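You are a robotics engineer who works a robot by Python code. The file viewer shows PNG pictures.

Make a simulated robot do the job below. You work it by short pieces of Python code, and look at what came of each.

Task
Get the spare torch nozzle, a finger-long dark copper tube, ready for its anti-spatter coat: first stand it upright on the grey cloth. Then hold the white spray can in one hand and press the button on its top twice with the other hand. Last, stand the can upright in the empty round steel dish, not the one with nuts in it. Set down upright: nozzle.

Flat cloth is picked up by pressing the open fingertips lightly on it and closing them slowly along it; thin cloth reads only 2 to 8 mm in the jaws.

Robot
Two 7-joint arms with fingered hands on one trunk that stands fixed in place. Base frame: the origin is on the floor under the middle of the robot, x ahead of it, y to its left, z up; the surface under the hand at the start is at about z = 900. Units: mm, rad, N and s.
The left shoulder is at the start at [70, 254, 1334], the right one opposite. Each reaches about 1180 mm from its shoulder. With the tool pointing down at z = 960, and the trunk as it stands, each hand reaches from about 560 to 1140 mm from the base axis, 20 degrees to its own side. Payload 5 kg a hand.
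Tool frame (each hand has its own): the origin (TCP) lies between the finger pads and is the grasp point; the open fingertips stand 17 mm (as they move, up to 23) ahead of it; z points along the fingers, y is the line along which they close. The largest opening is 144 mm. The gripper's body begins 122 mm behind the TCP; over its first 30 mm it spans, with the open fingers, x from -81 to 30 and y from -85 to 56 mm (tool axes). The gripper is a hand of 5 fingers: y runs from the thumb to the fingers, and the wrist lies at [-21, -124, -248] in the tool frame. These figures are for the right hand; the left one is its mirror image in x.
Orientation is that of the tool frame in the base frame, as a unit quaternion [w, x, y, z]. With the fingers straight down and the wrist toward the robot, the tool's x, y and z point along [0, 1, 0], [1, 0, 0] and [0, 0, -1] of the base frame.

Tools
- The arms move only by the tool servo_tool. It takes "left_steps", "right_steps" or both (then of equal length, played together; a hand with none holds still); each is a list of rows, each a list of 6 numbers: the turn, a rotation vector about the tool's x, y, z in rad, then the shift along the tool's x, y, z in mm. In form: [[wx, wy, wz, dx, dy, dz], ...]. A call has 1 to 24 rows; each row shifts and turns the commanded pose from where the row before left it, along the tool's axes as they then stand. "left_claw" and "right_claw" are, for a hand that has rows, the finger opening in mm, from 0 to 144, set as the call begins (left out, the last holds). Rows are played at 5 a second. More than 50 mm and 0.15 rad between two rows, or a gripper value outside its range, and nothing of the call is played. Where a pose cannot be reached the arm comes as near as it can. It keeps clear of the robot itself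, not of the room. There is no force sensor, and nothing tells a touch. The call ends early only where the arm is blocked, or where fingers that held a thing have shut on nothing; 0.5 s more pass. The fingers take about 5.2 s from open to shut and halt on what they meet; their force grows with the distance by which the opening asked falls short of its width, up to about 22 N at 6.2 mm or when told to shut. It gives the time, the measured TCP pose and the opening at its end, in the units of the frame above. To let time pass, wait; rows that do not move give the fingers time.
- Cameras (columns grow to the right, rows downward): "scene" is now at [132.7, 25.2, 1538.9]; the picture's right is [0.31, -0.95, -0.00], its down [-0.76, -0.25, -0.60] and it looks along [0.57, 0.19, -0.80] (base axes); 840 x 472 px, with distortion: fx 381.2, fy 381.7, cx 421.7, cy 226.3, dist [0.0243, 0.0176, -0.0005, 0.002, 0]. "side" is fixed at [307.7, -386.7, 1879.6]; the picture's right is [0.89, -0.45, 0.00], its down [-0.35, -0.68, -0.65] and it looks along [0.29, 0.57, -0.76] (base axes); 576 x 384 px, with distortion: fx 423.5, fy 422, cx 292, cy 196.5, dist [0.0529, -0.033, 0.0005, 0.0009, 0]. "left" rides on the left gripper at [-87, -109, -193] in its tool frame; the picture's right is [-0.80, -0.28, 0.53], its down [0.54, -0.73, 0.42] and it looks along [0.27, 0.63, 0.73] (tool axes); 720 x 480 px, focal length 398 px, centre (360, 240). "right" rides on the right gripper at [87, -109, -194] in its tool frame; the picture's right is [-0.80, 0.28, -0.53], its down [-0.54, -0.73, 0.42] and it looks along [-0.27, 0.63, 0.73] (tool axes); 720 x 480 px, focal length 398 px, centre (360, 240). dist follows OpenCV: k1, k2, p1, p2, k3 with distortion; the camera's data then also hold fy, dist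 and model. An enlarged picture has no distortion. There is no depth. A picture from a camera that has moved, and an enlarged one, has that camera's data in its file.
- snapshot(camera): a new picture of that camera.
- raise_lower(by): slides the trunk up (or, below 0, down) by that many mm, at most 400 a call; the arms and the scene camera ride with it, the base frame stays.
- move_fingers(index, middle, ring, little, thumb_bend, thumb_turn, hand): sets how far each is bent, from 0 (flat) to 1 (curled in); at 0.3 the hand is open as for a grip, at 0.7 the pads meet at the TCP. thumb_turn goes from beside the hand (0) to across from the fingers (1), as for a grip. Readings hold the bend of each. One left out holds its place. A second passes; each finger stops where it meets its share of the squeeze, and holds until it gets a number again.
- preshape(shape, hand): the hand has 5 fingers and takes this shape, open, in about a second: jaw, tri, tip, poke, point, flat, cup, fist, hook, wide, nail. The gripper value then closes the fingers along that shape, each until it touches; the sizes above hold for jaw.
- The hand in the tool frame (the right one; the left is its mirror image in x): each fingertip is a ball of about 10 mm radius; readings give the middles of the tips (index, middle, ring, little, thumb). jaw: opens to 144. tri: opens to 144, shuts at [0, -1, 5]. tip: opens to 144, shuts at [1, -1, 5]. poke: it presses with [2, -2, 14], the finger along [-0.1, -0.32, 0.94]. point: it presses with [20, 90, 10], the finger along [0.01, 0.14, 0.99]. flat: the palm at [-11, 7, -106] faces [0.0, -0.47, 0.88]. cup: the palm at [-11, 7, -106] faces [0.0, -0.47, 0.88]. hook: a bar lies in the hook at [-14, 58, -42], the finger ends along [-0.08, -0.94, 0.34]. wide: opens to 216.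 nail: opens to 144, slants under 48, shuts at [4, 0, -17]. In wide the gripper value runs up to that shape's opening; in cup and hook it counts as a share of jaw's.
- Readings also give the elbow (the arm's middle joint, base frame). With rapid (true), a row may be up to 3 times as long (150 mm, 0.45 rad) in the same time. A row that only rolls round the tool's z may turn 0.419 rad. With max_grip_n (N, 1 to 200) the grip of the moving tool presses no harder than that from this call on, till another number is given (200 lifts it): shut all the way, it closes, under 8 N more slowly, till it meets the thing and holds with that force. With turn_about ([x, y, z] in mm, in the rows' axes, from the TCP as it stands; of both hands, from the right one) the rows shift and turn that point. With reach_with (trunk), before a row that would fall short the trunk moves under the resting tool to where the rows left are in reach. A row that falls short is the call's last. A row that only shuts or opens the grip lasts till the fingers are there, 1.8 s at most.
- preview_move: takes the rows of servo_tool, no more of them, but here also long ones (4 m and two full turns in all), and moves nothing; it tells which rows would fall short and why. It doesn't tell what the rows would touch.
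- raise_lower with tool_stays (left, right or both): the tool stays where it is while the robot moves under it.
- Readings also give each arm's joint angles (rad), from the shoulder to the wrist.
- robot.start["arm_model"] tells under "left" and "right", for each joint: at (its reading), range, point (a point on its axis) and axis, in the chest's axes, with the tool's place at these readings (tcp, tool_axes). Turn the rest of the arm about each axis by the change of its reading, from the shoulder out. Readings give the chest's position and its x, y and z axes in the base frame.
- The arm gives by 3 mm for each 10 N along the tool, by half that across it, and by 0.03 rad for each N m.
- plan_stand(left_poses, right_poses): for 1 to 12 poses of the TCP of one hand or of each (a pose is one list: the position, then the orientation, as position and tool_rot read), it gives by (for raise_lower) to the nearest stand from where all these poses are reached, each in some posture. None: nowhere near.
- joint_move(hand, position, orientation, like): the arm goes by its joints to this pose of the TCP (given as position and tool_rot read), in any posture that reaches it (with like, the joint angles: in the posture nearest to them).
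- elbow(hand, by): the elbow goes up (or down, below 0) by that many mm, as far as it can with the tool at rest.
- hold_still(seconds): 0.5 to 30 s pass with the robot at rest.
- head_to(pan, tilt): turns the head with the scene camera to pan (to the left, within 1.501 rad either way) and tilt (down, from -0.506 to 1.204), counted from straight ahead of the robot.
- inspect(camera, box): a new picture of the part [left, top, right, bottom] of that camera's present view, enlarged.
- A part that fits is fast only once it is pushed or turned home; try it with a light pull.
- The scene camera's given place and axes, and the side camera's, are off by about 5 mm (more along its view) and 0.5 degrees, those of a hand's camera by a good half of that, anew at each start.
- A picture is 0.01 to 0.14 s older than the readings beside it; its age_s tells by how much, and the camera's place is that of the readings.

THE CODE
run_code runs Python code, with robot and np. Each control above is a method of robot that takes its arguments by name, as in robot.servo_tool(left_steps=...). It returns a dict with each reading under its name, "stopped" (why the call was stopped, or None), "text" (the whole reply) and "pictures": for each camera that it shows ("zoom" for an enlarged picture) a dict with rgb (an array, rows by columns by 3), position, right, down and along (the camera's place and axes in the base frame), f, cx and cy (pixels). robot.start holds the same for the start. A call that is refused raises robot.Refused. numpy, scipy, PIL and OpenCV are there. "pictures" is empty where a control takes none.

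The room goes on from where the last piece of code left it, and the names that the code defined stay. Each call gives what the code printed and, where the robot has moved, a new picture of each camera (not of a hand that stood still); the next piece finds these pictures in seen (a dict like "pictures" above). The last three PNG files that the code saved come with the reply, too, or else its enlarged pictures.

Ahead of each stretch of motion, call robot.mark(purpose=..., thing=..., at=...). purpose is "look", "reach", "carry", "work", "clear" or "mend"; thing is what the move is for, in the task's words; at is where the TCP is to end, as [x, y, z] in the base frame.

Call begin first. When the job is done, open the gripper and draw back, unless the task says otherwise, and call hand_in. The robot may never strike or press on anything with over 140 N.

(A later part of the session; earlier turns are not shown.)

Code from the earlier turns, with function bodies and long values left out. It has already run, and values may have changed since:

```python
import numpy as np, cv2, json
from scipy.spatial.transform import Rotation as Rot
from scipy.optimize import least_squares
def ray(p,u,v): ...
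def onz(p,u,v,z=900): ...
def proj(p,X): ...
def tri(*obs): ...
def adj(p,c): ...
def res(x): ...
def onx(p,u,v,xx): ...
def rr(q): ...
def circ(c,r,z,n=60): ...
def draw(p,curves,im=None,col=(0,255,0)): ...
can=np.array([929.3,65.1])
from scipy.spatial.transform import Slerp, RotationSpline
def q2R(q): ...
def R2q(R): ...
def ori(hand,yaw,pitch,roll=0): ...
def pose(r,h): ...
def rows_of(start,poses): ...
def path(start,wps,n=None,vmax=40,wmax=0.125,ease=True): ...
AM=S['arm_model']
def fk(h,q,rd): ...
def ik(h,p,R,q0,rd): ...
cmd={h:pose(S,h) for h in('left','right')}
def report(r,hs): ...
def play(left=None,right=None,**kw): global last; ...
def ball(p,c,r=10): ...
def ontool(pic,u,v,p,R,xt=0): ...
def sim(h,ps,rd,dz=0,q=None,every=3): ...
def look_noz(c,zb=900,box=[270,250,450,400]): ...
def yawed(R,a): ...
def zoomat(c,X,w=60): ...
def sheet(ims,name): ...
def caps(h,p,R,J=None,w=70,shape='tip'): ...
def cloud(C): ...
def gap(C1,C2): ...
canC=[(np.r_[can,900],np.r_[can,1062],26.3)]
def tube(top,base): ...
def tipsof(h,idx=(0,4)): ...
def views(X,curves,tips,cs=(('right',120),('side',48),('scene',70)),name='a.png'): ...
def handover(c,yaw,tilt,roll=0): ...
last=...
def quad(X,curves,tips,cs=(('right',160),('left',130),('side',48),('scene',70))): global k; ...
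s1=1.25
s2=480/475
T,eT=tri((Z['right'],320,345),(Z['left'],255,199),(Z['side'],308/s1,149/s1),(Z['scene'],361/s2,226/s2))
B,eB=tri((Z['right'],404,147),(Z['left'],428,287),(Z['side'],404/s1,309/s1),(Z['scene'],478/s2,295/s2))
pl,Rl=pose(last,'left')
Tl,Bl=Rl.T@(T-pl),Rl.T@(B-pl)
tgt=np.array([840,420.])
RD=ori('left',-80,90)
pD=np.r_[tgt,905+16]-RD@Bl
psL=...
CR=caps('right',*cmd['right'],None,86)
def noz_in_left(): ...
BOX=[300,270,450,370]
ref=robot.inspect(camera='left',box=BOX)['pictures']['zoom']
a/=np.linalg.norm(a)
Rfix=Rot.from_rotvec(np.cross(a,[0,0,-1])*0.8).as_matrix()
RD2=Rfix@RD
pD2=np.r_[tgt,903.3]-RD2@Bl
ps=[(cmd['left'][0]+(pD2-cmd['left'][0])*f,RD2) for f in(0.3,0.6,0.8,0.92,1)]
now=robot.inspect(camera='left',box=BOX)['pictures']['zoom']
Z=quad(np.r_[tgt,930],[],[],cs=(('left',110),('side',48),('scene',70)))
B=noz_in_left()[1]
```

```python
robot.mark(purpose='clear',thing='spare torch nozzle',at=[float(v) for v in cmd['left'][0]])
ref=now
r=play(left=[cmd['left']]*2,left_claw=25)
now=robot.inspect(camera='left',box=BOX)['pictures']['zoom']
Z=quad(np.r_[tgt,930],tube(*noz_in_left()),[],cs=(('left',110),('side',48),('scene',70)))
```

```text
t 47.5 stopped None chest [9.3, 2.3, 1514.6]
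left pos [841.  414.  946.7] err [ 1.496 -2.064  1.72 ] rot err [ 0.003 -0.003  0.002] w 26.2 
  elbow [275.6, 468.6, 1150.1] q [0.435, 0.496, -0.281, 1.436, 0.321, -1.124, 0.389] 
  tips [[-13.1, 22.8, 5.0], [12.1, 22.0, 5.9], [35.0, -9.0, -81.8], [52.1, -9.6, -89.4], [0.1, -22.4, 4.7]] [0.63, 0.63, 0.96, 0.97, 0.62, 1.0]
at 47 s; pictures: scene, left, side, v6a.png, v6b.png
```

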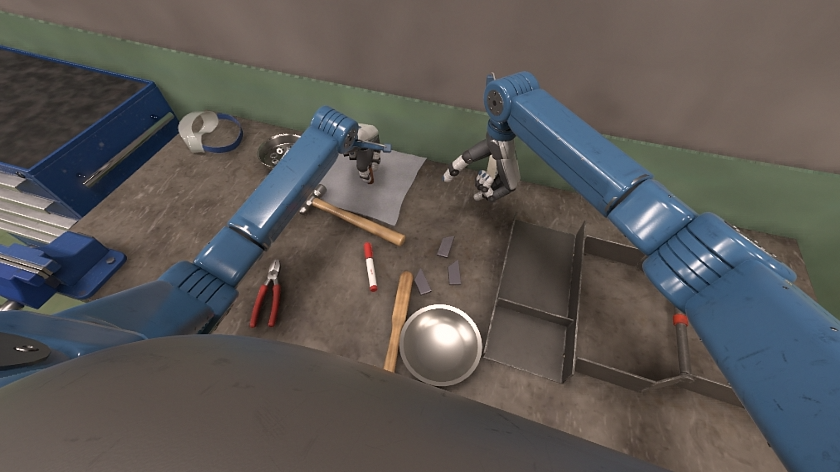

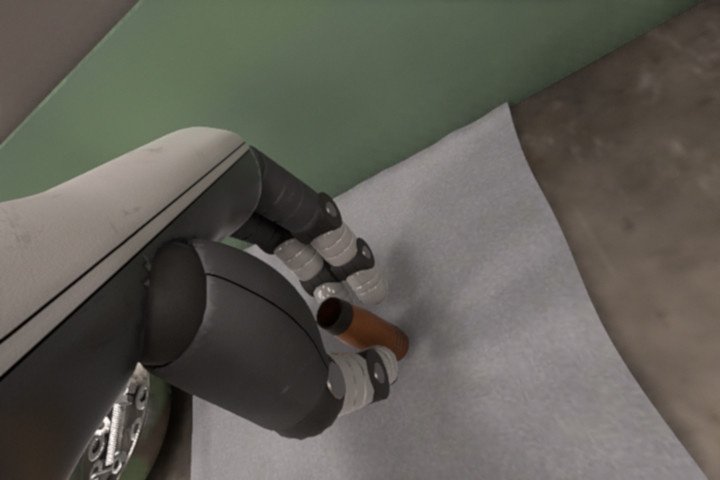

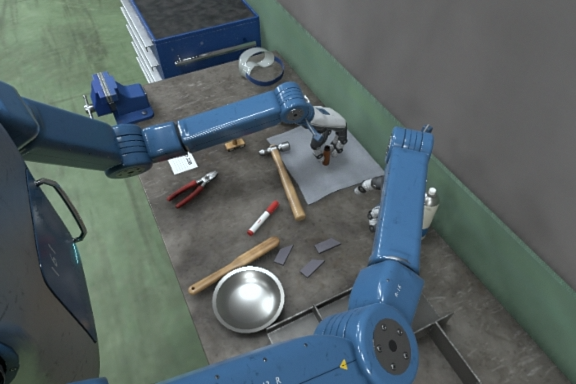

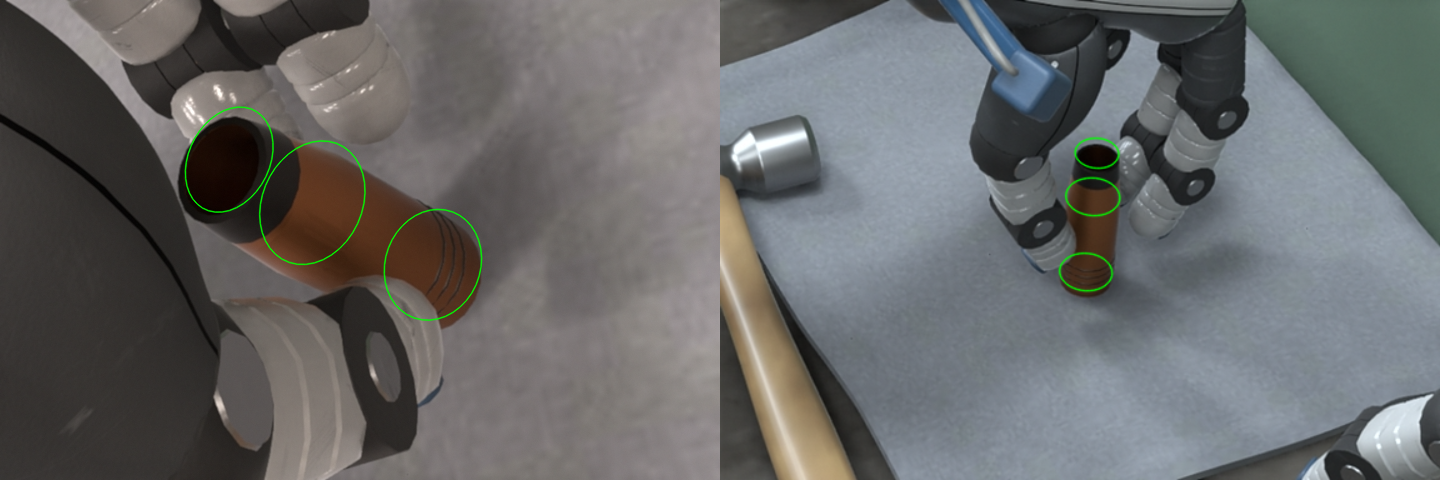

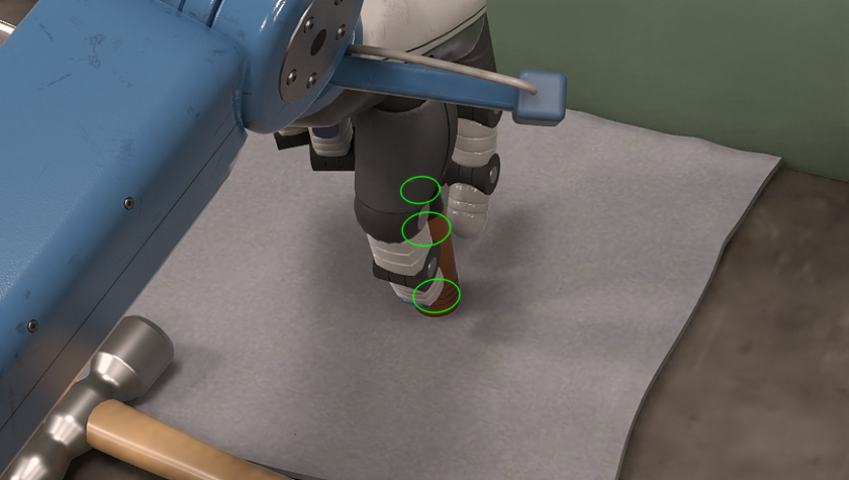

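```python
now2=robot.inspect(camera='left',box=BOX)['pictures']['zoom'];print('change',np.percentile(cv2.absdiff(cv2.blur(now['rgb'],(3,3)),cv2.blur(now2['rgb'],(3,3))),[50,99,99.9]))
RG=ori('right',30,6);gC=np.r_[can,1026]-RG@[0,0,1.5]
preC=gC-RG[:,2]*85
psR=path(cmd['right'],[(np.array([775,45,1045.]),ori('right',24,55,-14)),(gC-RG[:,2]*140+[0,0,5],ori('right',29,18,-2)),(preC,RG)],n=24)
print(np.linalg.norm(np.array(rows_of(cmd['right'],psR))[:,:3],axis=1).max())
print([gap(caps('right',*a,None,144,'jaw'),canC)[0] for a in psR])
print([round(min(min(a[2],b[2])-r for a,b,r in caps('right',*a,None,144,'jaw'))) for a in psR])
q=sim('right',psR+[(gC,RG)],last)
dish=np.array([429.4,81.7]);pressXY=np.array([740,110.])
RP_=ori('right',55,6);pP=np.r_[pressXY,1026+60]
q1=sim('right',path((gC,RG),[(pP,RP_)]),last,q=q,every=99)
for yw in(85,100,115):
    q2=sim('right',path((pP,RP_),[(np.r_[dish,1080],ori('right',yw,6)),(np.r_[dish,1030],ori('right',yw,6))]),last,q=q1,every=99)
pl,Rl=cmd['left']
for yw,pt,rl in((-80,90,0),(-110,90,0),(-140,90,0)):
    RK=ori('left',yw,pt,rl);pK=np.r_[pressXY,1148]-RK@[-2,-2,14]
    ql=sim('left',path(cmd['left'],[(pK,RK)]),last,every=99)
    print(yw,gap(caps('right',pP,RP_,fk('right',q1,last)[2],53,'jaw'),caps('left',pK,RK,fk('left',ql,last)[2],0)))
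print(robot.preview_move(right_steps=rows_of(cmd['right'],psR))['text'])
```

```text
change [3. 5. 6.]
0.09195815942434524
[47, 53, 62, 66, 67, 69, 71, 74, 77, 80, 84, 87, 92, 99, 105, 111, 116, 119, 121, 120, 108, 94, 83, 78]
[952, 955, 960, 966, 974, 981, 988, 995, 1001, 1008, 1014, 1021, 1021, 1020, 1015, 1009, 1004, 998, 993, 987, 981, 975, 968, 964]
0 [ 801.  128. 1018.] [ 1.06  0.04 -1.15  1.01  0.96 -1.56  2.1 ] 0.0 elb [ 487. -241. 1299.] wr [ 795.   63. 1289.]
3 [ 790.  112. 1026.] [ 1.04  0.12 -1.22  1.23  0.82 -1.57  2.22] 0.0 elb [ 482. -278. 1290.] wr [ 741.   69. 1297.]
6 [ 780.   88. 1036.] [ 1.04  0.2  -1.33  1.46  0.6  -1.6   2.36] 0.0 elb [ 476. -313. 1287.] wr [ 667.   76. 1290.]
9 [ 776.   65. 1042.] [ 1.04  0.25 -1.46  1.6   0.35 -1.65  2.46] 0.0 elb [ 473. -333. 1286.] wr [ 605.   79. 1262.]
12 [ 775.   43. 1045.] [ 1.04  0.28 -1.6   1.67  0.09 -1.68  2.56] 0.0 elb [ 467. -348. 1282.] wr [ 557.   71. 1215.]
15 [ 782.   16. 1046.] [ 0.97  0.38 -1.62  1.73 -0.14 -1.58  2.8 ] 0.0 elb [ 441. -392. 1262.] wr [ 533.   21. 1170.]
18 [ 800.   -4. 1046.] [ 0.83  0.42 -1.53  1.68 -0.44 -1.44  3.  ] 0.0 elb [ 397. -412. 1217.] wr [ 531.  -12. 1117.]
21 [ 837.   10. 1039.] [ 0.44  0.25 -1.01  1.48 -0.94 -1.05  3.  ] 0.0 elb [ 286. -338. 1107.] wr [ 560.   -5. 1059.]
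24 [ 928.   64. 1026.] [ 0.35 -0.25 -0.33  1.1  -1.57 -0.52  3.  ] 9.0 elb [ 256. -127. 1103.] wr [ 649.   45. 1042.]
0 [ 907.   69. 1033.] [ 0.3  -0.23 -0.34  1.17 -1.57 -0.48  3.  ] 1.4 elb [ 236. -134. 1092.] wr [ 630.   39. 1039.]
5 [ 740.  110. 1086.] [ 0.12  0.12 -0.66  1.71 -0.82 -0.44  2.48] 0.0 elb [ 155. -289. 1055.] wr [ 495.  -23. 1091.]
0 [ 725.  109. 1086.] [ 0.1   0.14 -0.67  1.75 -0.81 -0.44  2.48] 0.0 elb [ 145. -298. 1054.] wr [ 482.  -28. 1091.]
15 [ 429.   82. 1030.] [-0.25  0.52 -0.73  2.03 -0.78  0.    2.49] 0.0 elb [  -9. -467. 1106.] wr [ 284. -156. 1035.]
0 [ 725.  109. 1086.] [ 0.1   0.15 -0.67  1.75 -0.8  -0.44  2.48] 0.0 elb [ 147. -300. 1055.] wr [ 483.  -29. 1091.]
15 [ 429.   82. 1030.] [ 0.03  0.68 -0.94  1.96 -0.59  0.14  2.5 ] 0.0 elb [ 103. -526. 1135.] wr [ 350. -185. 1035.]
0 [ 725.  109. 1086.] [ 0.11  0.15 -0.67  1.75 -0.79 -0.43  2.48] 0.0 elb [ 149. -303. 1055.] wr [ 484.  -31. 1091.]
15 [ 429.   82. 1030.] [ 0.32  0.74 -1.16  1.85 -0.51  0.35  2.56] 0.0 elb [ 199. -543. 1170.] wr [ 422. -197. 1035.]
0 [836. 404. 954.] [ 0.44  0.49 -0.29  1.44  0.32 -1.14  0.39] 0.0 elb [ 280.  464. 1151.] wr [ 706.  402. 1200.]
10 [ 742.  112. 1162.] [ 0.59  0.21 -0.51  1.93  0.06 -1.83  0.67] 0.0 elb [ 352.  333. 1147.] wr [ 616.  112. 1410.]
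-80 (48, 9, 9)
0 [836. 404. 954.] [ 0.44  0.49 -0.29  1.44  0.34 -1.13  0.37] 0.0 elb [ 280.  467. 1152.] wr [ 706.  404. 1200.]
10 [ 743.  111. 1162.] [ 0.61  0.35 -0.5   1.91  0.48 -1.61  0.31] 0.0 elb [ 353.  400. 1169.] wr [ 633.  174. 1410.]
-110 (47, 9, 9)
0 [836. 404. 954.] [ 0.44  0.5  -0.29  1.43  0.36 -1.12  0.35] 0.0 elb [ 280.  469. 1153.] wr [ 706.  407. 1200.]
10 [ 743.  110. 1162.] [ 0.69  0.44 -0.52  1.79  0.9  -1.5  -0.16] 0.0 elb [ 369.  437. 1201.] wr [ 679.  219. 1410.]
-140 (47, 9, 9)
every row is in reach
right fingertips at the last pose, as now bent (base frame): [[885.0, -20.0, 1034.0], [793.0, -8.0, 1029.0], [778.0, -11.0, 1008.0], [767.0, -14.0, 992.0], [830.0, 70.0, 1034.0]]
at 47 s; pictures: scene, side, 160_zoom.png
```

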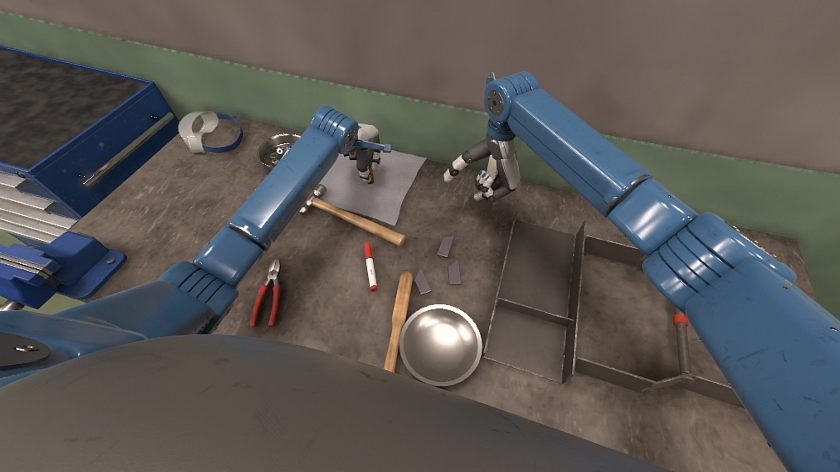

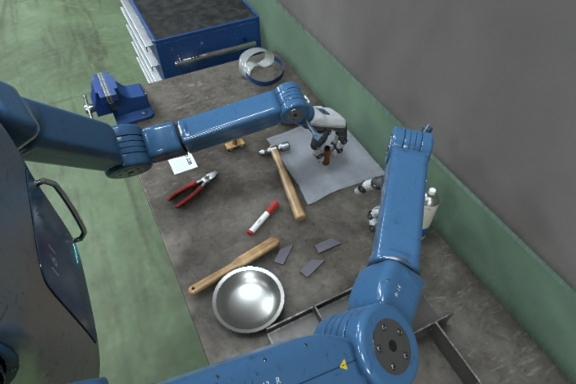

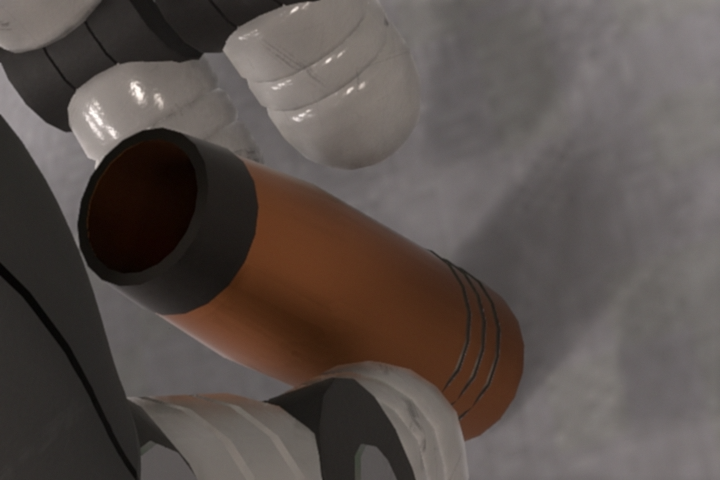

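```python
pl,Rl=cmd['left'];pr,Rr=cmd['right']
nozC=[(np.array([841,418,910.]),np.array([841,418,965.]),11.3)]
up=(pl+[0,0,75],Rl)
RG=ori('left',-35,7);gC=np.r_[can,1026]-RG@[0,0,1.5];preC=gC-RG[:,2]*85
psL=path(up,[(np.array([815,300,1065.]),ori('left',-60,50)),(gC-RG[:,2]*135+[0,8,8],ori('left',-39,14)),(preC,RG)],n=20)
RK=ori('right',90,90);pW=np.array([770,-70,1190.])
psR=path(cmd['right'],[(np.array([790,60,1110.]),Slerp([0,1],Rot.from_matrix([Rr,RK]))(0.3).as_matrix()),(pW,RK)],n=20)
print(np.linalg.norm(np.array(rows_of(up,psL))[:,:3],axis=1).max(),np.linalg.norm(np.array(rows_of(cmd['right'],psR))[:,:3],axis=1).max())
print('L-can',[gap(caps('left',*a,None,144,'jaw'),canC)[0] for a in psL])
print('L-noz',[gap(caps('left',*a,None,144,'jaw'),nozC)[0] for a in psL])
print('R-can',[gap(caps('right',*a,None,86),canC)[0] for a in psR])
print('L-R',[gap(caps('right',*a,None,86),caps('left',*b,None,144,'jaw'))[0] for a,b in zip(psR,psL)])
q=sim('left',psL+path((preC,RG),[(gC,RG)]),last)
qr=sim('right',psR,last,every=5)
pressXY=np.array([760,60.]);RP_=ori('left',-60,7);pP=np.r_[pressXY,1026+55]
q1=sim('left',path((gC,RG),[(pP,RP_)]),last,q=q,every=99)
for yw in(-95,-110):
    q2=sim('left',path((pP,RP_),[(np.r_[dish,1080],ori('left',yw,7)),(np.r_[dish,1030],ori('left',yw,7))]),last,q=q1,every=5)
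for yw in(70,90,120):
    RK_=ori('right',yw,90);pK=np.r_[pressXY,1143]-RK_@[2,-2,14]
    q3=sim('right',path((pW,RK),[(pK,RK_)]),last,q=qr,every=99)
    print(yw,gap(caps('left',pP,RP_,fk('left',q1,last)[2],53,'jaw'),caps('right',pK,RK_,fk('right',q3,last)[2],0)))
print(robot.preview_move(left_steps=rows_of(cmd['left'],[up]+psL+[(gC,RG)]),right_steps=rows_of(cmd['right'],[cmd['right']]+psR+psR[-1:]))['text'])
```

```text
0.09793544797900909 0.08246454142255111
L-can [293, 299, 306, 296, 286, 275, 263, 251, 235, 219, 202, 185, 169, 154, 141, 130, 114, 96, 84, 78]
L-noz [74, 73, 72, 72, 70, 68, 68, 65, 62, 63, 68, 78, 91, 106, 123, 143, 163, 177, 182, 186]
R-can [45, 50, 57, 61, 67, 75, 81, 88, 95, 104, 113, 122, 132, 141, 150, 158, 165, 170, 172, 174]
L-R [172, 176, 181, 188, 196, 201, 200, 199, 199, 199, 196, 192, 189, 185, 182, 178, 175, 171, 168, 167]
0 [ 838.  413. 1023.] [ 0.48  0.52 -0.25  1.52  0.37 -1.25  0.4 ] 0.0 elb [ 291.  480. 1167.] wr [ 707.  415. 1268.]
3 [ 828.  383. 1042.] [ 0.41  0.49 -0.15  1.61  0.42 -1.24  0.52] 0.0 elb [ 268.  469. 1146.] wr [ 679.  418. 1275.]
6 [ 818.  339. 1060.] [ 0.31  0.4  -0.04  1.71  0.45 -1.18  0.68] 0.0 elb [ 238.  436. 1115.] wr [ 643.  409. 1265.]
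9 [ 815.  289. 1065.] [ 0.22  0.27  0.04  1.78  0.42 -1.06  0.82] 0.0 elb [ 204.  378. 1082.] wr [ 611.  380. 1231.]
12 [ 816.  230. 1061.] [ 0.11  0.06  0.08  1.81  0.31 -0.8   0.93] 0.0 elb [ 159.  286. 1055.] wr [ 575.  316. 1172.]
15 [ 818.  167. 1053.] [ 0.04 -0.17  0.1   1.75  0.22 -0.48  0.98] 0.0 elb [ 125.  181. 1054.] wr [ 552.  233. 1107.]
18 [ 851.  120. 1039.] [ 0.09 -0.29  0.12  1.56  0.2  -0.17  0.99] 0.0 elb [ 145.  126. 1070.] wr [ 576.  164. 1053.]
21 [ 928.   66. 1026.] [ 0.28 -0.35  0.18  1.26  0.16 -0.03  0.95] 0.0 elb [ 224.   98. 1100.] wr [ 653.  107. 1035.]
0 [ 802.  126. 1023.] [ 1.07  0.04 -1.14  1.    0.97 -1.57  2.07] 0.0 elb [ 489. -241. 1302.] wr [ 800.   60. 1294.]
5 [ 791.   67. 1103.] [ 1.15  0.2  -1.2   1.3   0.95 -1.66  1.9 ] 0.0 elb [ 500. -314. 1336.] wr [ 764.   27. 1378.]
10 [ 781.    7. 1153.] [ 1.22  0.35 -1.27  1.54  0.88 -1.64  1.65] 0.0 elb [ 497. -384. 1369.] wr [ 717.  -14. 1423.]
15 [ 773.  -46. 1185.] [ 1.27  0.51 -1.34  1.75  0.8  -1.53  1.37] 0.0 elb [ 480. -451. 1397.] wr [ 668.  -63. 1442.]
19 [ 770.  -70. 1190.] [ 1.28  0.59 -1.37  1.84  0.74 -1.44  1.23] 0.0 elb [ 464. -484. 1405.] wr [ 646.  -91. 1438.]
0 [ 903.   65. 1034.] [ 0.21 -0.29  0.08  1.36  0.21 -0.1   0.98] 0.0 elb [ 199.  125. 1082.] wr [ 631.  124. 1044.]
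4 [ 760.   60. 1081.] [ 0.01  0.18 -0.25  1.77  0.59 -0.29  1.09] 0.0 elb [ 111.  328. 1053.] wr [ 528.  213. 1090.]
0 [ 744.   61. 1081.] [-0.01  0.2  -0.26  1.8   0.61 -0.28  1.09] 0.0 elb [ 100.  340. 1054.] wr [ 515.  218. 1090.]
5 [ 552.   74. 1081.] [-0.25  0.63 -0.43  2.08  0.8  -0.08  1.12] 0.0 elb [   4.  517. 1132.] wr [ 364.  280. 1090.]
10 [ 440.   81. 1080.] [-0.13  1.03 -0.8   2.14  0.77  0.22  1.3 ] 0.0 elb [  62.  643. 1251.] wr [ 311.  328. 1089.]
15 [ 429.   82. 1030.] [ 0.1   1.05 -1.08  2.    0.59  0.37  1.49] 0.0 elb [ 113.  646. 1259.] wr [ 327.  341. 1039.]
0 [ 744.   61. 1081.] [-0.01  0.21 -0.27  1.8   0.62 -0.28  1.09] 0.0 elb [ 102.  344. 1055.] wr [ 516.  220. 1090.]
5 [ 552.   74. 1081.] [-0.09  0.81 -0.62  2.04  0.88  0.03  1.18] 0.0 elb [  68.  579. 1175.] wr [ 387.  298. 1090.]
10 [ 440.   81. 1080.] [ 0.37  1.14 -1.28  2.05  0.53  0.37  1.66] 0.0 elb [ 162.  665. 1305.] wr [ 368.  350. 1089.]
15 [ 429.   82. 1030.] [ 0.55  1.07 -1.5   1.89  0.31  0.52  1.86] 0.0 elb [ 206.  648. 1298.] wr [ 398.  358. 1039.]
0 [ 768.  -42. 1183.] [ 1.27  0.52 -1.38  1.81  0.7  -1.51  1.33] 0.0 elb [ 478. -454. 1398.] wr [ 643.  -54. 1431.]
3 [ 761.   57. 1157.] [ 1.25  0.25 -1.41  1.64  0.62 -1.73  1.62] 0.0 elb [ 511. -334. 1375.] wr [ 637.   80. 1405.]
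70 (49, 9, 9)
0 [ 768.  -42. 1183.] [ 1.28  0.53 -1.38  1.82  0.72 -1.45  1.26] 0.0 elb [ 475. -461. 1400.] wr [ 644.  -63. 1431.]
3 [ 762.   58. 1157.] [ 1.26  0.34 -1.42  1.7   0.66 -1.49  1.34] 0.0 elb [ 504. -375. 1382.] wr [ 638.   37. 1405.]
90 (47, 9, 9)
0 [ 769.  -50. 1185.] [ 1.28  0.57 -1.38  1.83  0.75 -1.39  1.17] 0.0 elb [ 468. -475. 1403.] wr [ 647.  -82. 1433.]
4 [ 763.   59. 1157.] [ 1.27  0.43 -1.42  1.7   0.86 -1.14  0.8 ] 0.0 elb [ 492. -418. 1392.] wr [ 666.  -21. 1405.]
120 (46, 9, 9)
every row is in reach
left fingertips at the last pose, as now bent (base frame): [[948.0, 78.0, 1038.0], [946.0, 79.0, 1013.0], [855.0, 105.0, 1001.0], [846.0, 111.0, 985.0], [920.0, 43.0, 1025.0]]
right fingertips at the last pose, as now bent (base frame): [[822.0, -71.0, 1184.0], [765.0, -84.0, 1257.0], [760.0, -106.0, 1269.0], [758.0, -123.0, 1278.0], [716.0, -71.0, 1186.0]]
at 47 s; pictures: scene, side
```

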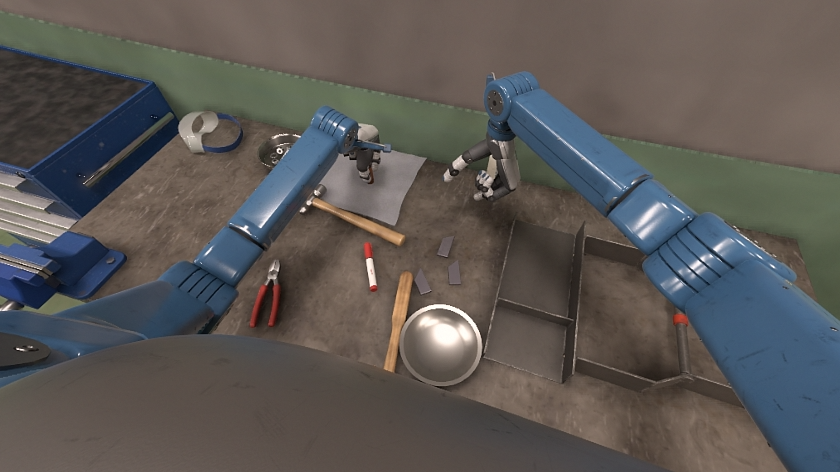

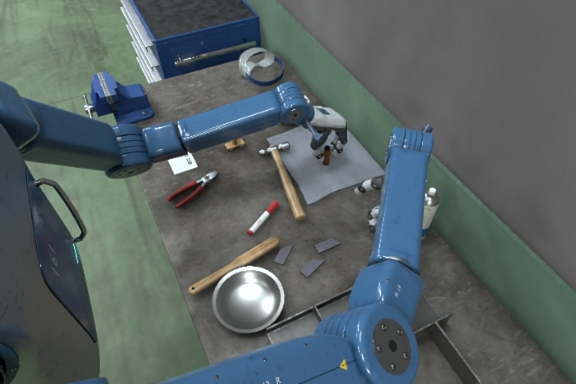

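```python
def simq(h,ps,q,rd):
    out=[]
    for p,R in ps:
        q,e=ik(h,p,R,q,rd);out.append((q,fk(h,q,rd)[2],e))
    return out
def raise_elbow(h,q,by,rd):
    p,R,J=fk(h,q,rd);z0=J[3][2];lo,hi=np.array(AM[h]['range']).T
    for f in np.linspace(.2,1,5):
        def g(x):
            a,B,K=fk(h,x,rd);return np.r_[a-p,300*Rot.from_matrix(R.T@B).as_rotvec(),K[3][2]-z0-by*f]
        q=least_squares(g,q,bounds=(lo,hi)).x
    return q
q0=simq('left',[up],np.array(last['left_joint angles']),last)[-1][0]
for gy,gp_ in((-35,7),(-45,10),(-25,10)):
  RG=ori('left',gy,gp_);gC=np.r_[can,1026]-RG@[0,0,1.5];preC=gC-RG[:,2]*85
  for my,mp in((-60,50),(-35,65)):
    for by in(0,60,110):
        ps=path(up,[(np.array([815,300,1065.]),ori('left',my,mp)),(gC-RG[:,2]*135+[0,8,8],ori('left',gy,gp_+9)),(preC,RG)],n=20)+[(gC,RG)]
        o=simq('left',ps,raise_elbow('left',q0,by,last) if by else q0,last)
        print(gy,my,by,np.round(o[-1][0],2),'elb',np.round(o[-2][1][3]),np.round(o[-1][1][3]),'maxdq',np.round(np.abs(np.diff([a[0] for a in o[:-1]],axis=0)).max(),2))
```

```text
-35 -60 0 [ 0.28 -0.35  0.17  1.26  0.07 -0.03  1.04] elb [ 152.  127. 1071.] [ 224.   99. 1100.] maxdq 0.13
-35 -60 60 [ 0.27 -0.34  0.16  1.26 -0.32 -0.03  1.44] elb [ 151.  147. 1065.] [ 224.  103. 1098.] maxdq 0.12
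-35 -60 110 [ 0.27 -0.33  0.14  1.26 -0.68 -0.03  1.82] elb [ 151.  171. 1060.] [ 224.  107. 1096.] maxdq 0.14
-35 -35 0 [ 0.27 -0.34  0.15  1.26 -0.42 -0.03  1.55] elb [ 151.  154. 1063.] [ 224.  104. 1098.] maxdq 0.17
-35 -35 60 [ 0.27 -0.32  0.12  1.26 -0.91 -0.04  2.07] elb [ 152.  193. 1057.] [ 223.  112. 1094.] maxdq 0.16
-35 -35 110 [ 0.32  0.04 -0.41  1.26 -1.23 -0.42  2.91] elb [ 179.  309. 1061.] [ 249.  259. 1081.] maxdq 0.18
-45 -60 0 [ 0.28 -0.16 -0.    1.29  0.38 -0.17  0.92] elb [ 172.  217. 1058.] [ 233.  179. 1081.] maxdq 0.11
-45 -60 60 [ 0.29 -0.1  -0.09  1.29  0.05 -0.15  1.34] elb [ 175.  260. 1057.] [ 235.  205. 1078.] maxdq 0.1
-45 -60 110 [ 0.29 -0.05 -0.16  1.29 -0.22 -0.16  1.69] elb [ 179.  292. 1060.] [ 238.  226. 1077.] maxdq 0.11
-45 -35 0 [ 0.29 -0.1  -0.09  1.29  0.06 -0.15  1.33] elb [ 175.  259. 1057.] [ 235.  205. 1078.] maxdq 0.15
-45 -35 60 [ 0.29 -0.04 -0.18  1.29 -0.28 -0.16  1.76] elb [ 181.  298. 1061.] [ 239.  230. 1077.] maxdq 0.15
-45 -35 110 [ 0.31  0.03 -0.27  1.29 -0.58 -0.19  2.16] elb [ 190.  337. 1068.] [ 245.  259. 1079.] maxdq 0.15
-25 -60 0 [ 0.27 -0.31 -0.01  1.26 -1.52 -0.34  2.72] elb [ 142.   75. 1087.] [ 223.  113. 1094.] maxdq 0.36
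-25 -60 60 [ 0.27 -0.31 -0.01  1.26 -1.52 -0.34  2.72] elb [ 142.   75. 1087.] [ 223.  113. 1094.] maxdq 0.22
-25 -60 110 [ 0.29 -0.16 -0.22  1.26 -1.36 -0.49  2.77] elb [ 151.  184. 1058.] [ 233.  171. 1082.] maxdq 0.19
-25 -35 0 [ 0.27 -0.31 -0.01  1.26 -1.52 -0.34  2.72] elb [ 142.   75. 1087.] [ 223.  113. 1094.] maxdq 0.16
-25 -35 60 [ 0.33 -0.03 -0.41  1.26 -1.23 -0.63  2.84] elb [ 174.  258. 1057.] [ 252.  225. 1083.] maxdq 0.17
-25 -35 110 [ 0.43  0.13 -0.7   1.26 -1.06 -0.82  2.97] elb [ 222.  345. 1080.] [ 289.  292. 1101.] maxdq 0.16
at 47 s; pictures: none, as the robot has not moved
```

```python
robot.mark(purpose='clear',thing='spare torch nozzle',at=[float(v) for v in up[0]])
r=play(left=[(pl+[0,0,d],Rl) for d in(1,4,14,32,52,67,75)],left_claw=70)
N3=np.array([841,418,904.])
Z=quad(N3+[0,0,35],tube(N3+[0,0,70],N3),[],cs=(('left',110),('side',48),('scene',70)))
```

```text
t 49.4 stopped None chest [9.4, 2.4, 1514.6]
left pos [ 840.5  415.1 1020.9] err [ 0.996 -0.964  0.92 ] rot err [ 0.003 -0.003  0.002] w 68.5 
  elbow [288.6, 482.7, 1165.2] q [0.48, 0.525, -0.26, 1.541, 0.356, -1.265, 0.391] 
  tips [[-12.8, 44.0, 5.6], [11.7, 44.6, 6.5], [35.2, -9.7, -77.5], [50.9, -12.5, -87.4], [-0.3, -45.6, 4.2]] [0.51, 0.51, 0.95, 0.96, 0.5, 1.0]
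at 49 s; pictures: scene, left, side, v7a.png, v7b.png
```

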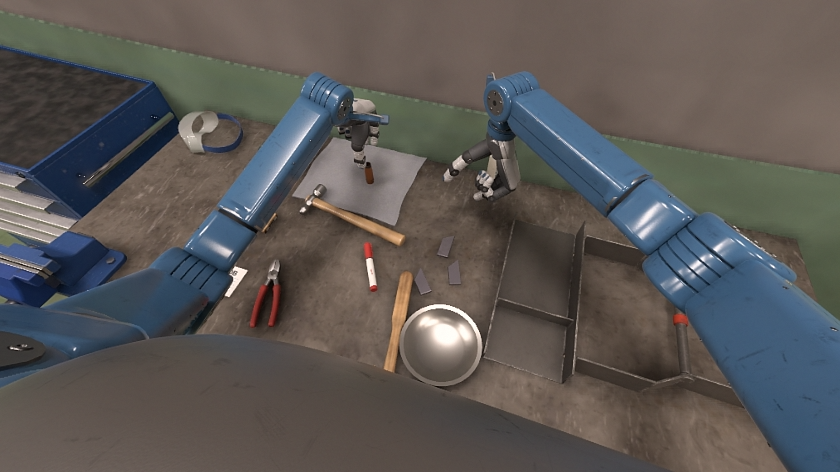

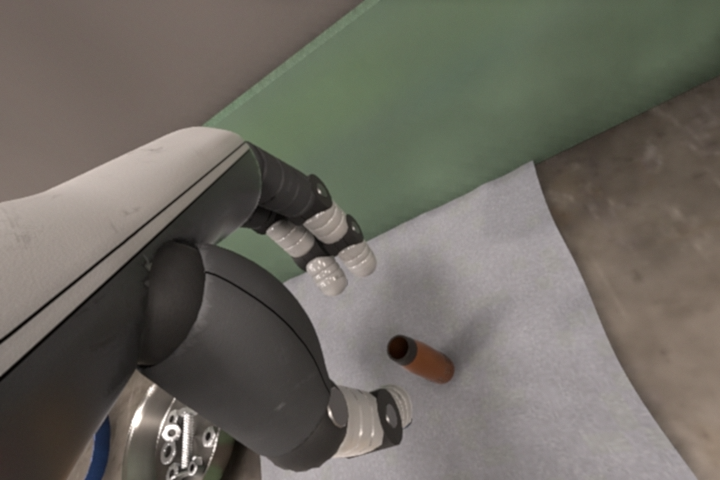

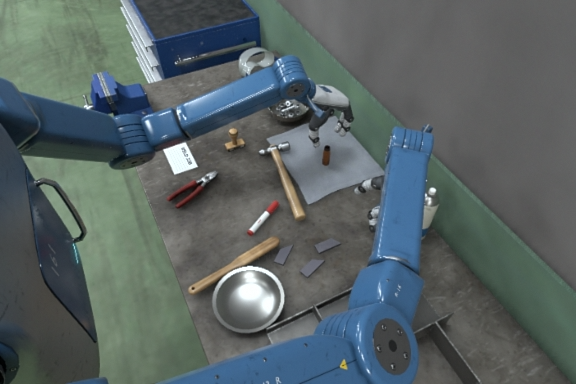

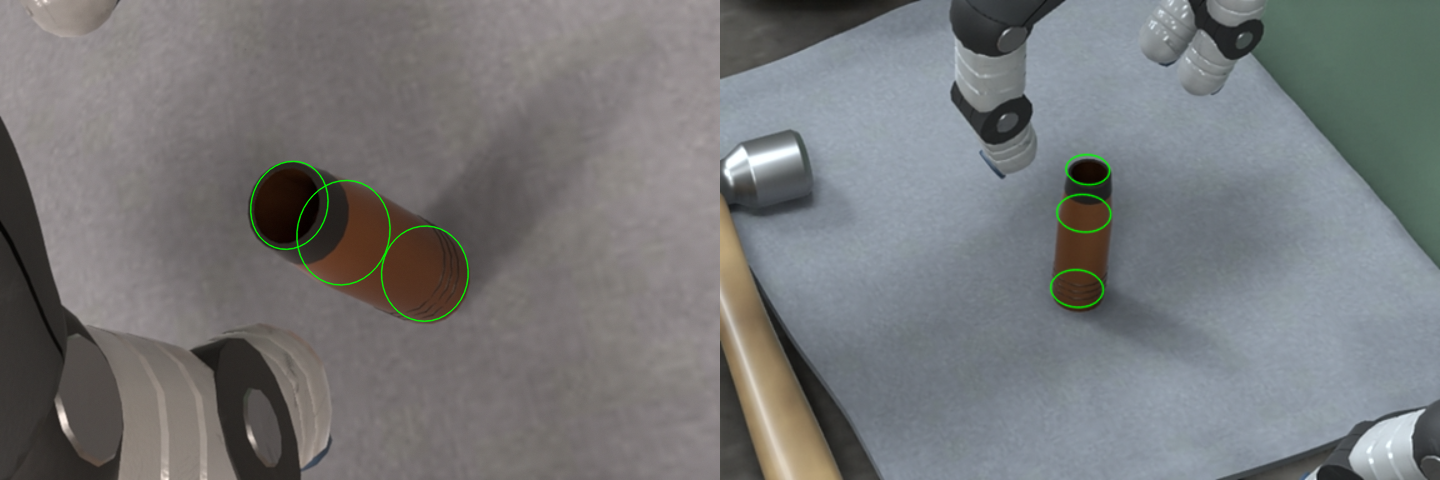

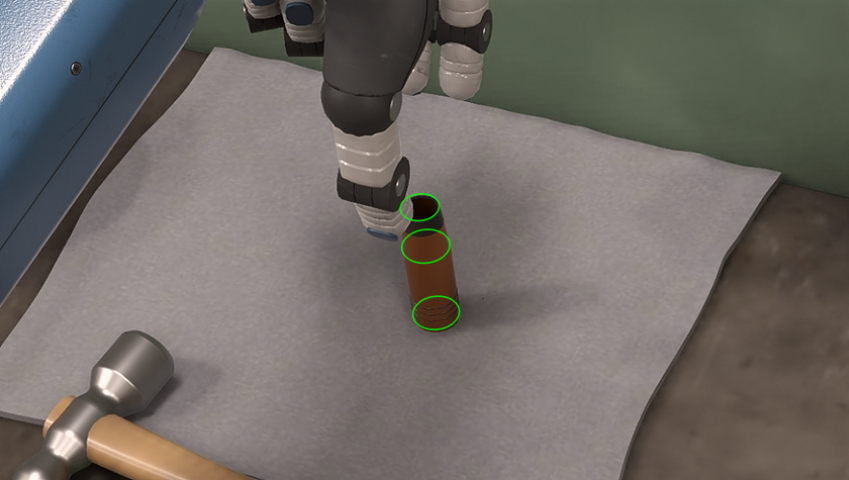

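```python
RG=ori('left',-42,8);gC=np.r_[can,1025]-RG@[0,0,1.5];preC=gC-RG[:,2]*75
psL=path(cmd['left'],[(np.array([815,305,1075.]),ori('left',-32,65)),(gC-RG[:,2]*125+[0,6,8],ori('left',-41,17)),(preC,RG)],n=22)
RK=ori('right',90,90);pW=np.array([780,-50,1195.])
psR=path(cmd['right'],[(np.array([790,60,1110.]),Slerp([0,1],Rot.from_matrix([Rr,RK]))(0.3).as_matrix()),(pW,RK)],n=18);psR+=psR[-1:]*4
print(np.linalg.norm(np.array(rows_of(cmd['left'],psL))[:,:3],axis=1).max())
g1=min(gap(caps('left',*a,None,144,'jaw'),canC+nozC)[0] for a in psL);g2=min(gap(caps('right',*a,None,86),caps('left',*b,None,144,'jaw')+canC)[0] for a,b in zip(psR,psL));print(g1,g2)
pv=robot.preview_move(left_steps=rows_of(cmd['left'],psL),right_steps=rows_of(cmd['right'],psR))['text'];print(pv)
if 'every row is in reach' in pv and min(g1,g2)>25:
    robot.mark(purpose='reach',thing='white spray can',at=[float(v) for v in gC])
    last=robot.preshape(shape='jaw',hand='left')
    r=play(left=psL,right=psR,left_claw=78)
    def cancurves(c,zb=900): return [circ(c,26.3,zb),circ(c,26.3,zb+152),circ(c,8,zb+186.5)]
    Z=quad(np.r_[can,1010],cancurves(can),tipsof('left',range(5)),cs=(('left',220),('right',200),('side',60),('scene',90)))
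```

```text
0.10424136880845951
71 46
every row is in reach
left fingertips at the last pose, as now bent (base frame): [[909.0, 142.0, 1047.0], [908.0, 144.0, 1023.0], [807.0, 161.0, 1012.0], [796.0, 168.0, 997.0], [847.0, 77.0, 1035.0]]
right fingertips at the last pose, as now bent (base frame): [[832.0, -50.0, 1188.0], [775.0, -64.0, 1262.0], [770.0, -86.0, 1274.0], [768.0, -103.0, 1283.0], [726.0, -51.0, 1191.0]]
t 55.9 stopped None chest [8.6, -1.1, 1514.3]
left pos [ 875.7  114.9 1035. ] err [ 2.697 -0.89  -0.647] rot err [0.007 0.002 0.003] w 78.4 
  elbow [170.8, 253.6, 1057.6] q [0.145, 0.016, -0.159, 1.504, -0.375, -0.197, 1.892] 
  tips [[-8.9, 49.3, 5.4], [16.5, 48.8, 6.1], [38.7, 50.2, 0.1], [60.2, 53.4, -16.8], [0.0, -50.0, 4.8]] [0.48, 0.48, 0.48, 0.48, 0.49, 1.0]
right pos [ 778.5  -50.9 1193.4] err [-1.5 -0.9 -1.6] rot err [-0.001  0.007  0.   ] w 84.6 
  elbow [474.3, -468.0, 1407.0] q [1.299, 0.545, -1.374, 1.815, 0.749, -1.461, 1.236] 
  tips [[-0.1, 52.2, 6.2], [-12.9, -5.1, -66.0], [-35.2, -9.8, -78.7], [-51.8, -12.9, -88.0], [-0.6, -53.9, 3.6]] [0.46, 0.93, 0.95, 0.96, 0.46, 1.0]
at 56 s; pictures: scene, right, left, side, v8a.png, v8b.png
```

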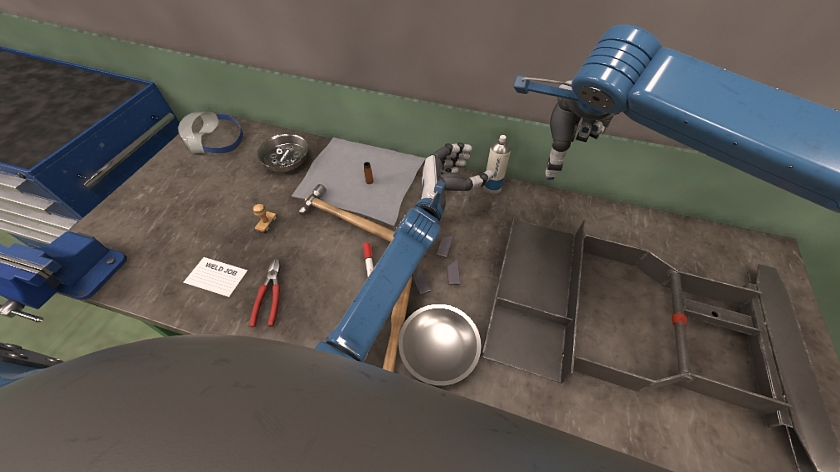

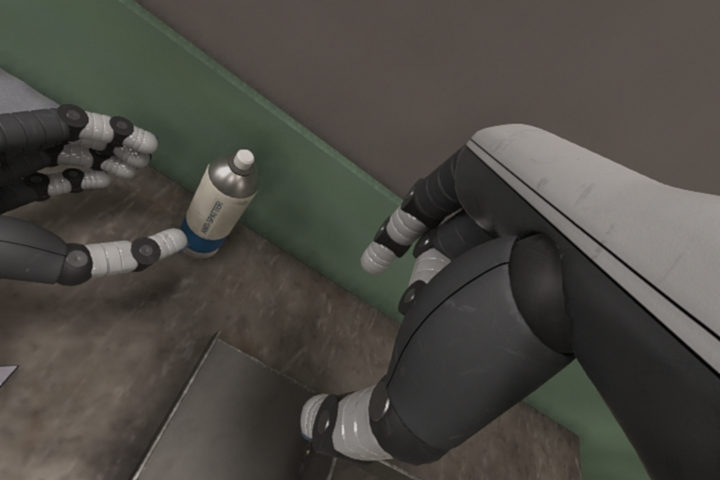

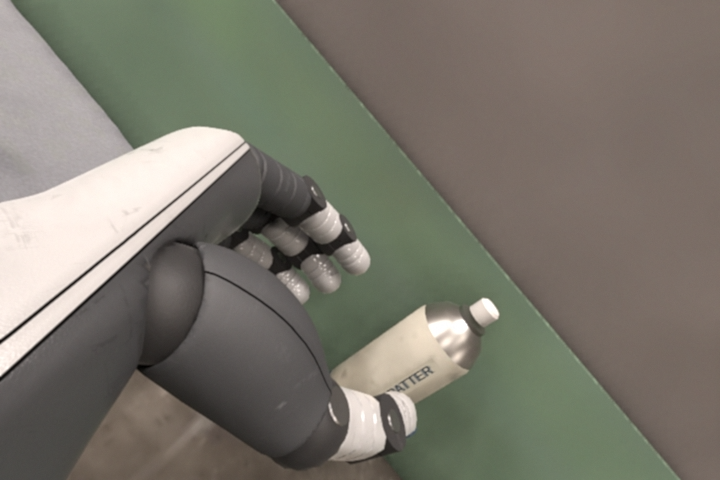

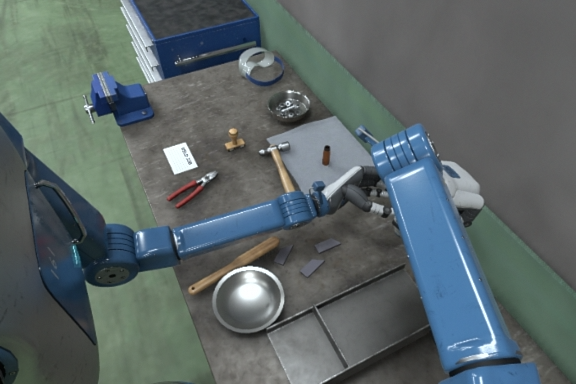

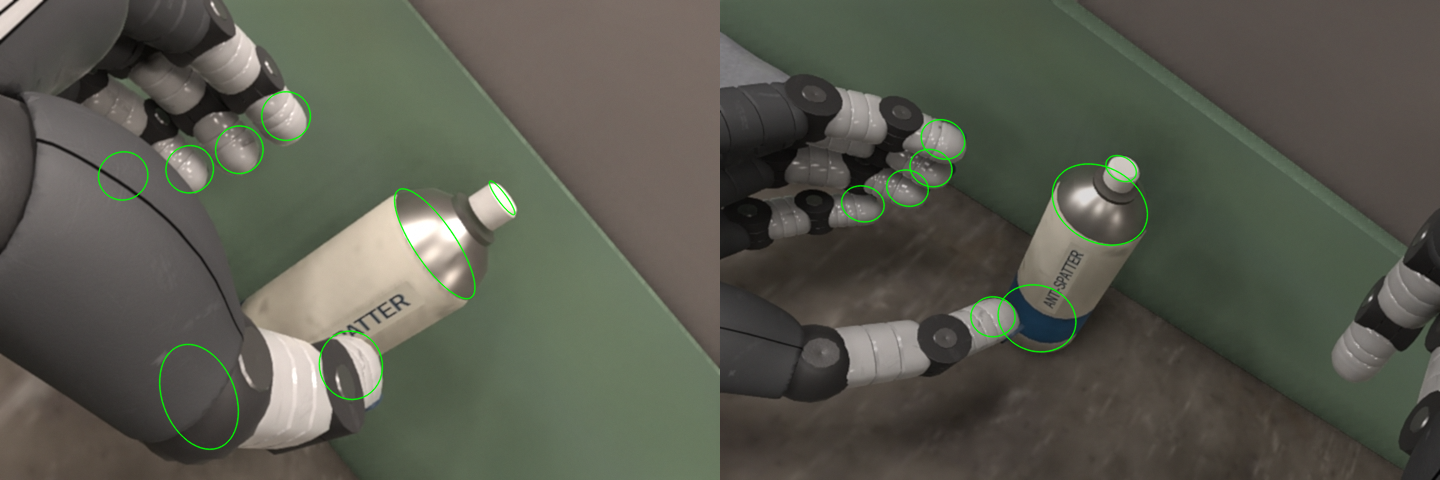

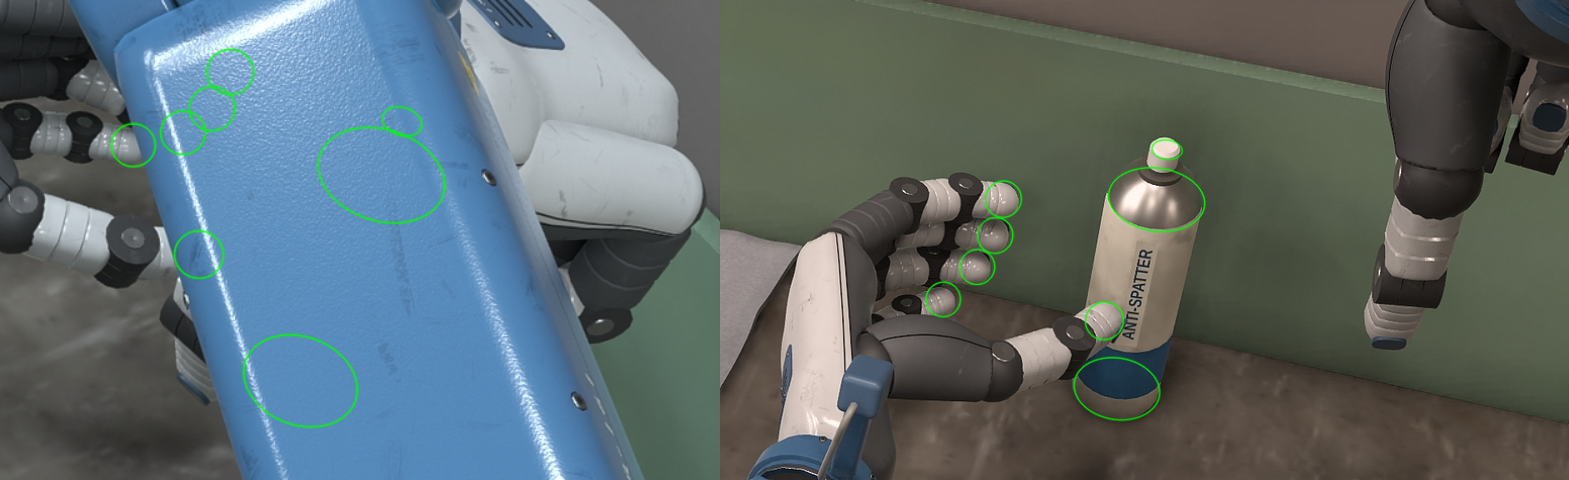

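```python
cmd['left']=(cmd['left'][0]+[2.2,-0.9,-0.3],Rot.from_rotvec([0.005,0,0.002]).as_matrix()@cmd['left'][1])
RG=ori('left',-42,6);gC=np.r_[can+[-0.3,0],1024]-RG@[0,-0.3,0.5]
psL=path(cmd['left'],[(gC,RG)],n=7)
pv=robot.preview_move(left_steps=rows_of(cmd['left'],psL))['text'];print(pv)
if 'every row is in reach' in pv:
    robot.mark(purpose='reach',thing='white spray can',at=[float(v) for v in gC])
    r=play(left=psL,left_claw=72)
    pl,Rl=pose(last,'left');print('can in tool',Rl.T@(np.r_[can,1024]-pl))
    Z=quad(np.r_[can,1030],cancurves(can),tipsof('left',range(5)),cs=(('left',200),('right',130),('scene',70)))
```

```text
every row is in reach
left fingertips at the last pose, as now bent (base frame): [[966.0, 96.0, 1032.0], [964.0, 98.0, 1007.0], [958.0, 104.0, 985.0], [946.0, 119.0, 966.0], [898.0, 24.0, 1023.0]]
t 57.8 stopped None chest [8.3, -1.2, 1514.8]
left pos [ 926.7   64.7 1023.4] err [-2.131 -0.956 -0.652] rot err [ 0.001  0.001 -0.004] w 70.8 
  elbow [225.0, 195.1, 1077.2] q [0.265, -0.119, -0.089, 1.276, -0.532, -0.068, 1.951] 
  tips [[-8.6, 45.6, 5.6], [16.1, 45.8, 6.3], [39.3, 47.1, 0.3], [60.1, 48.5, -17.1], [0.1, -47.6, 4.8]] [0.5, 0.5, 0.5, 0.5, 0.51, 1.0]
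can in tool [-0.772  2.044  1.583]
at 58 s; pictures: scene, left, side, v9a.png, v9b.png
```

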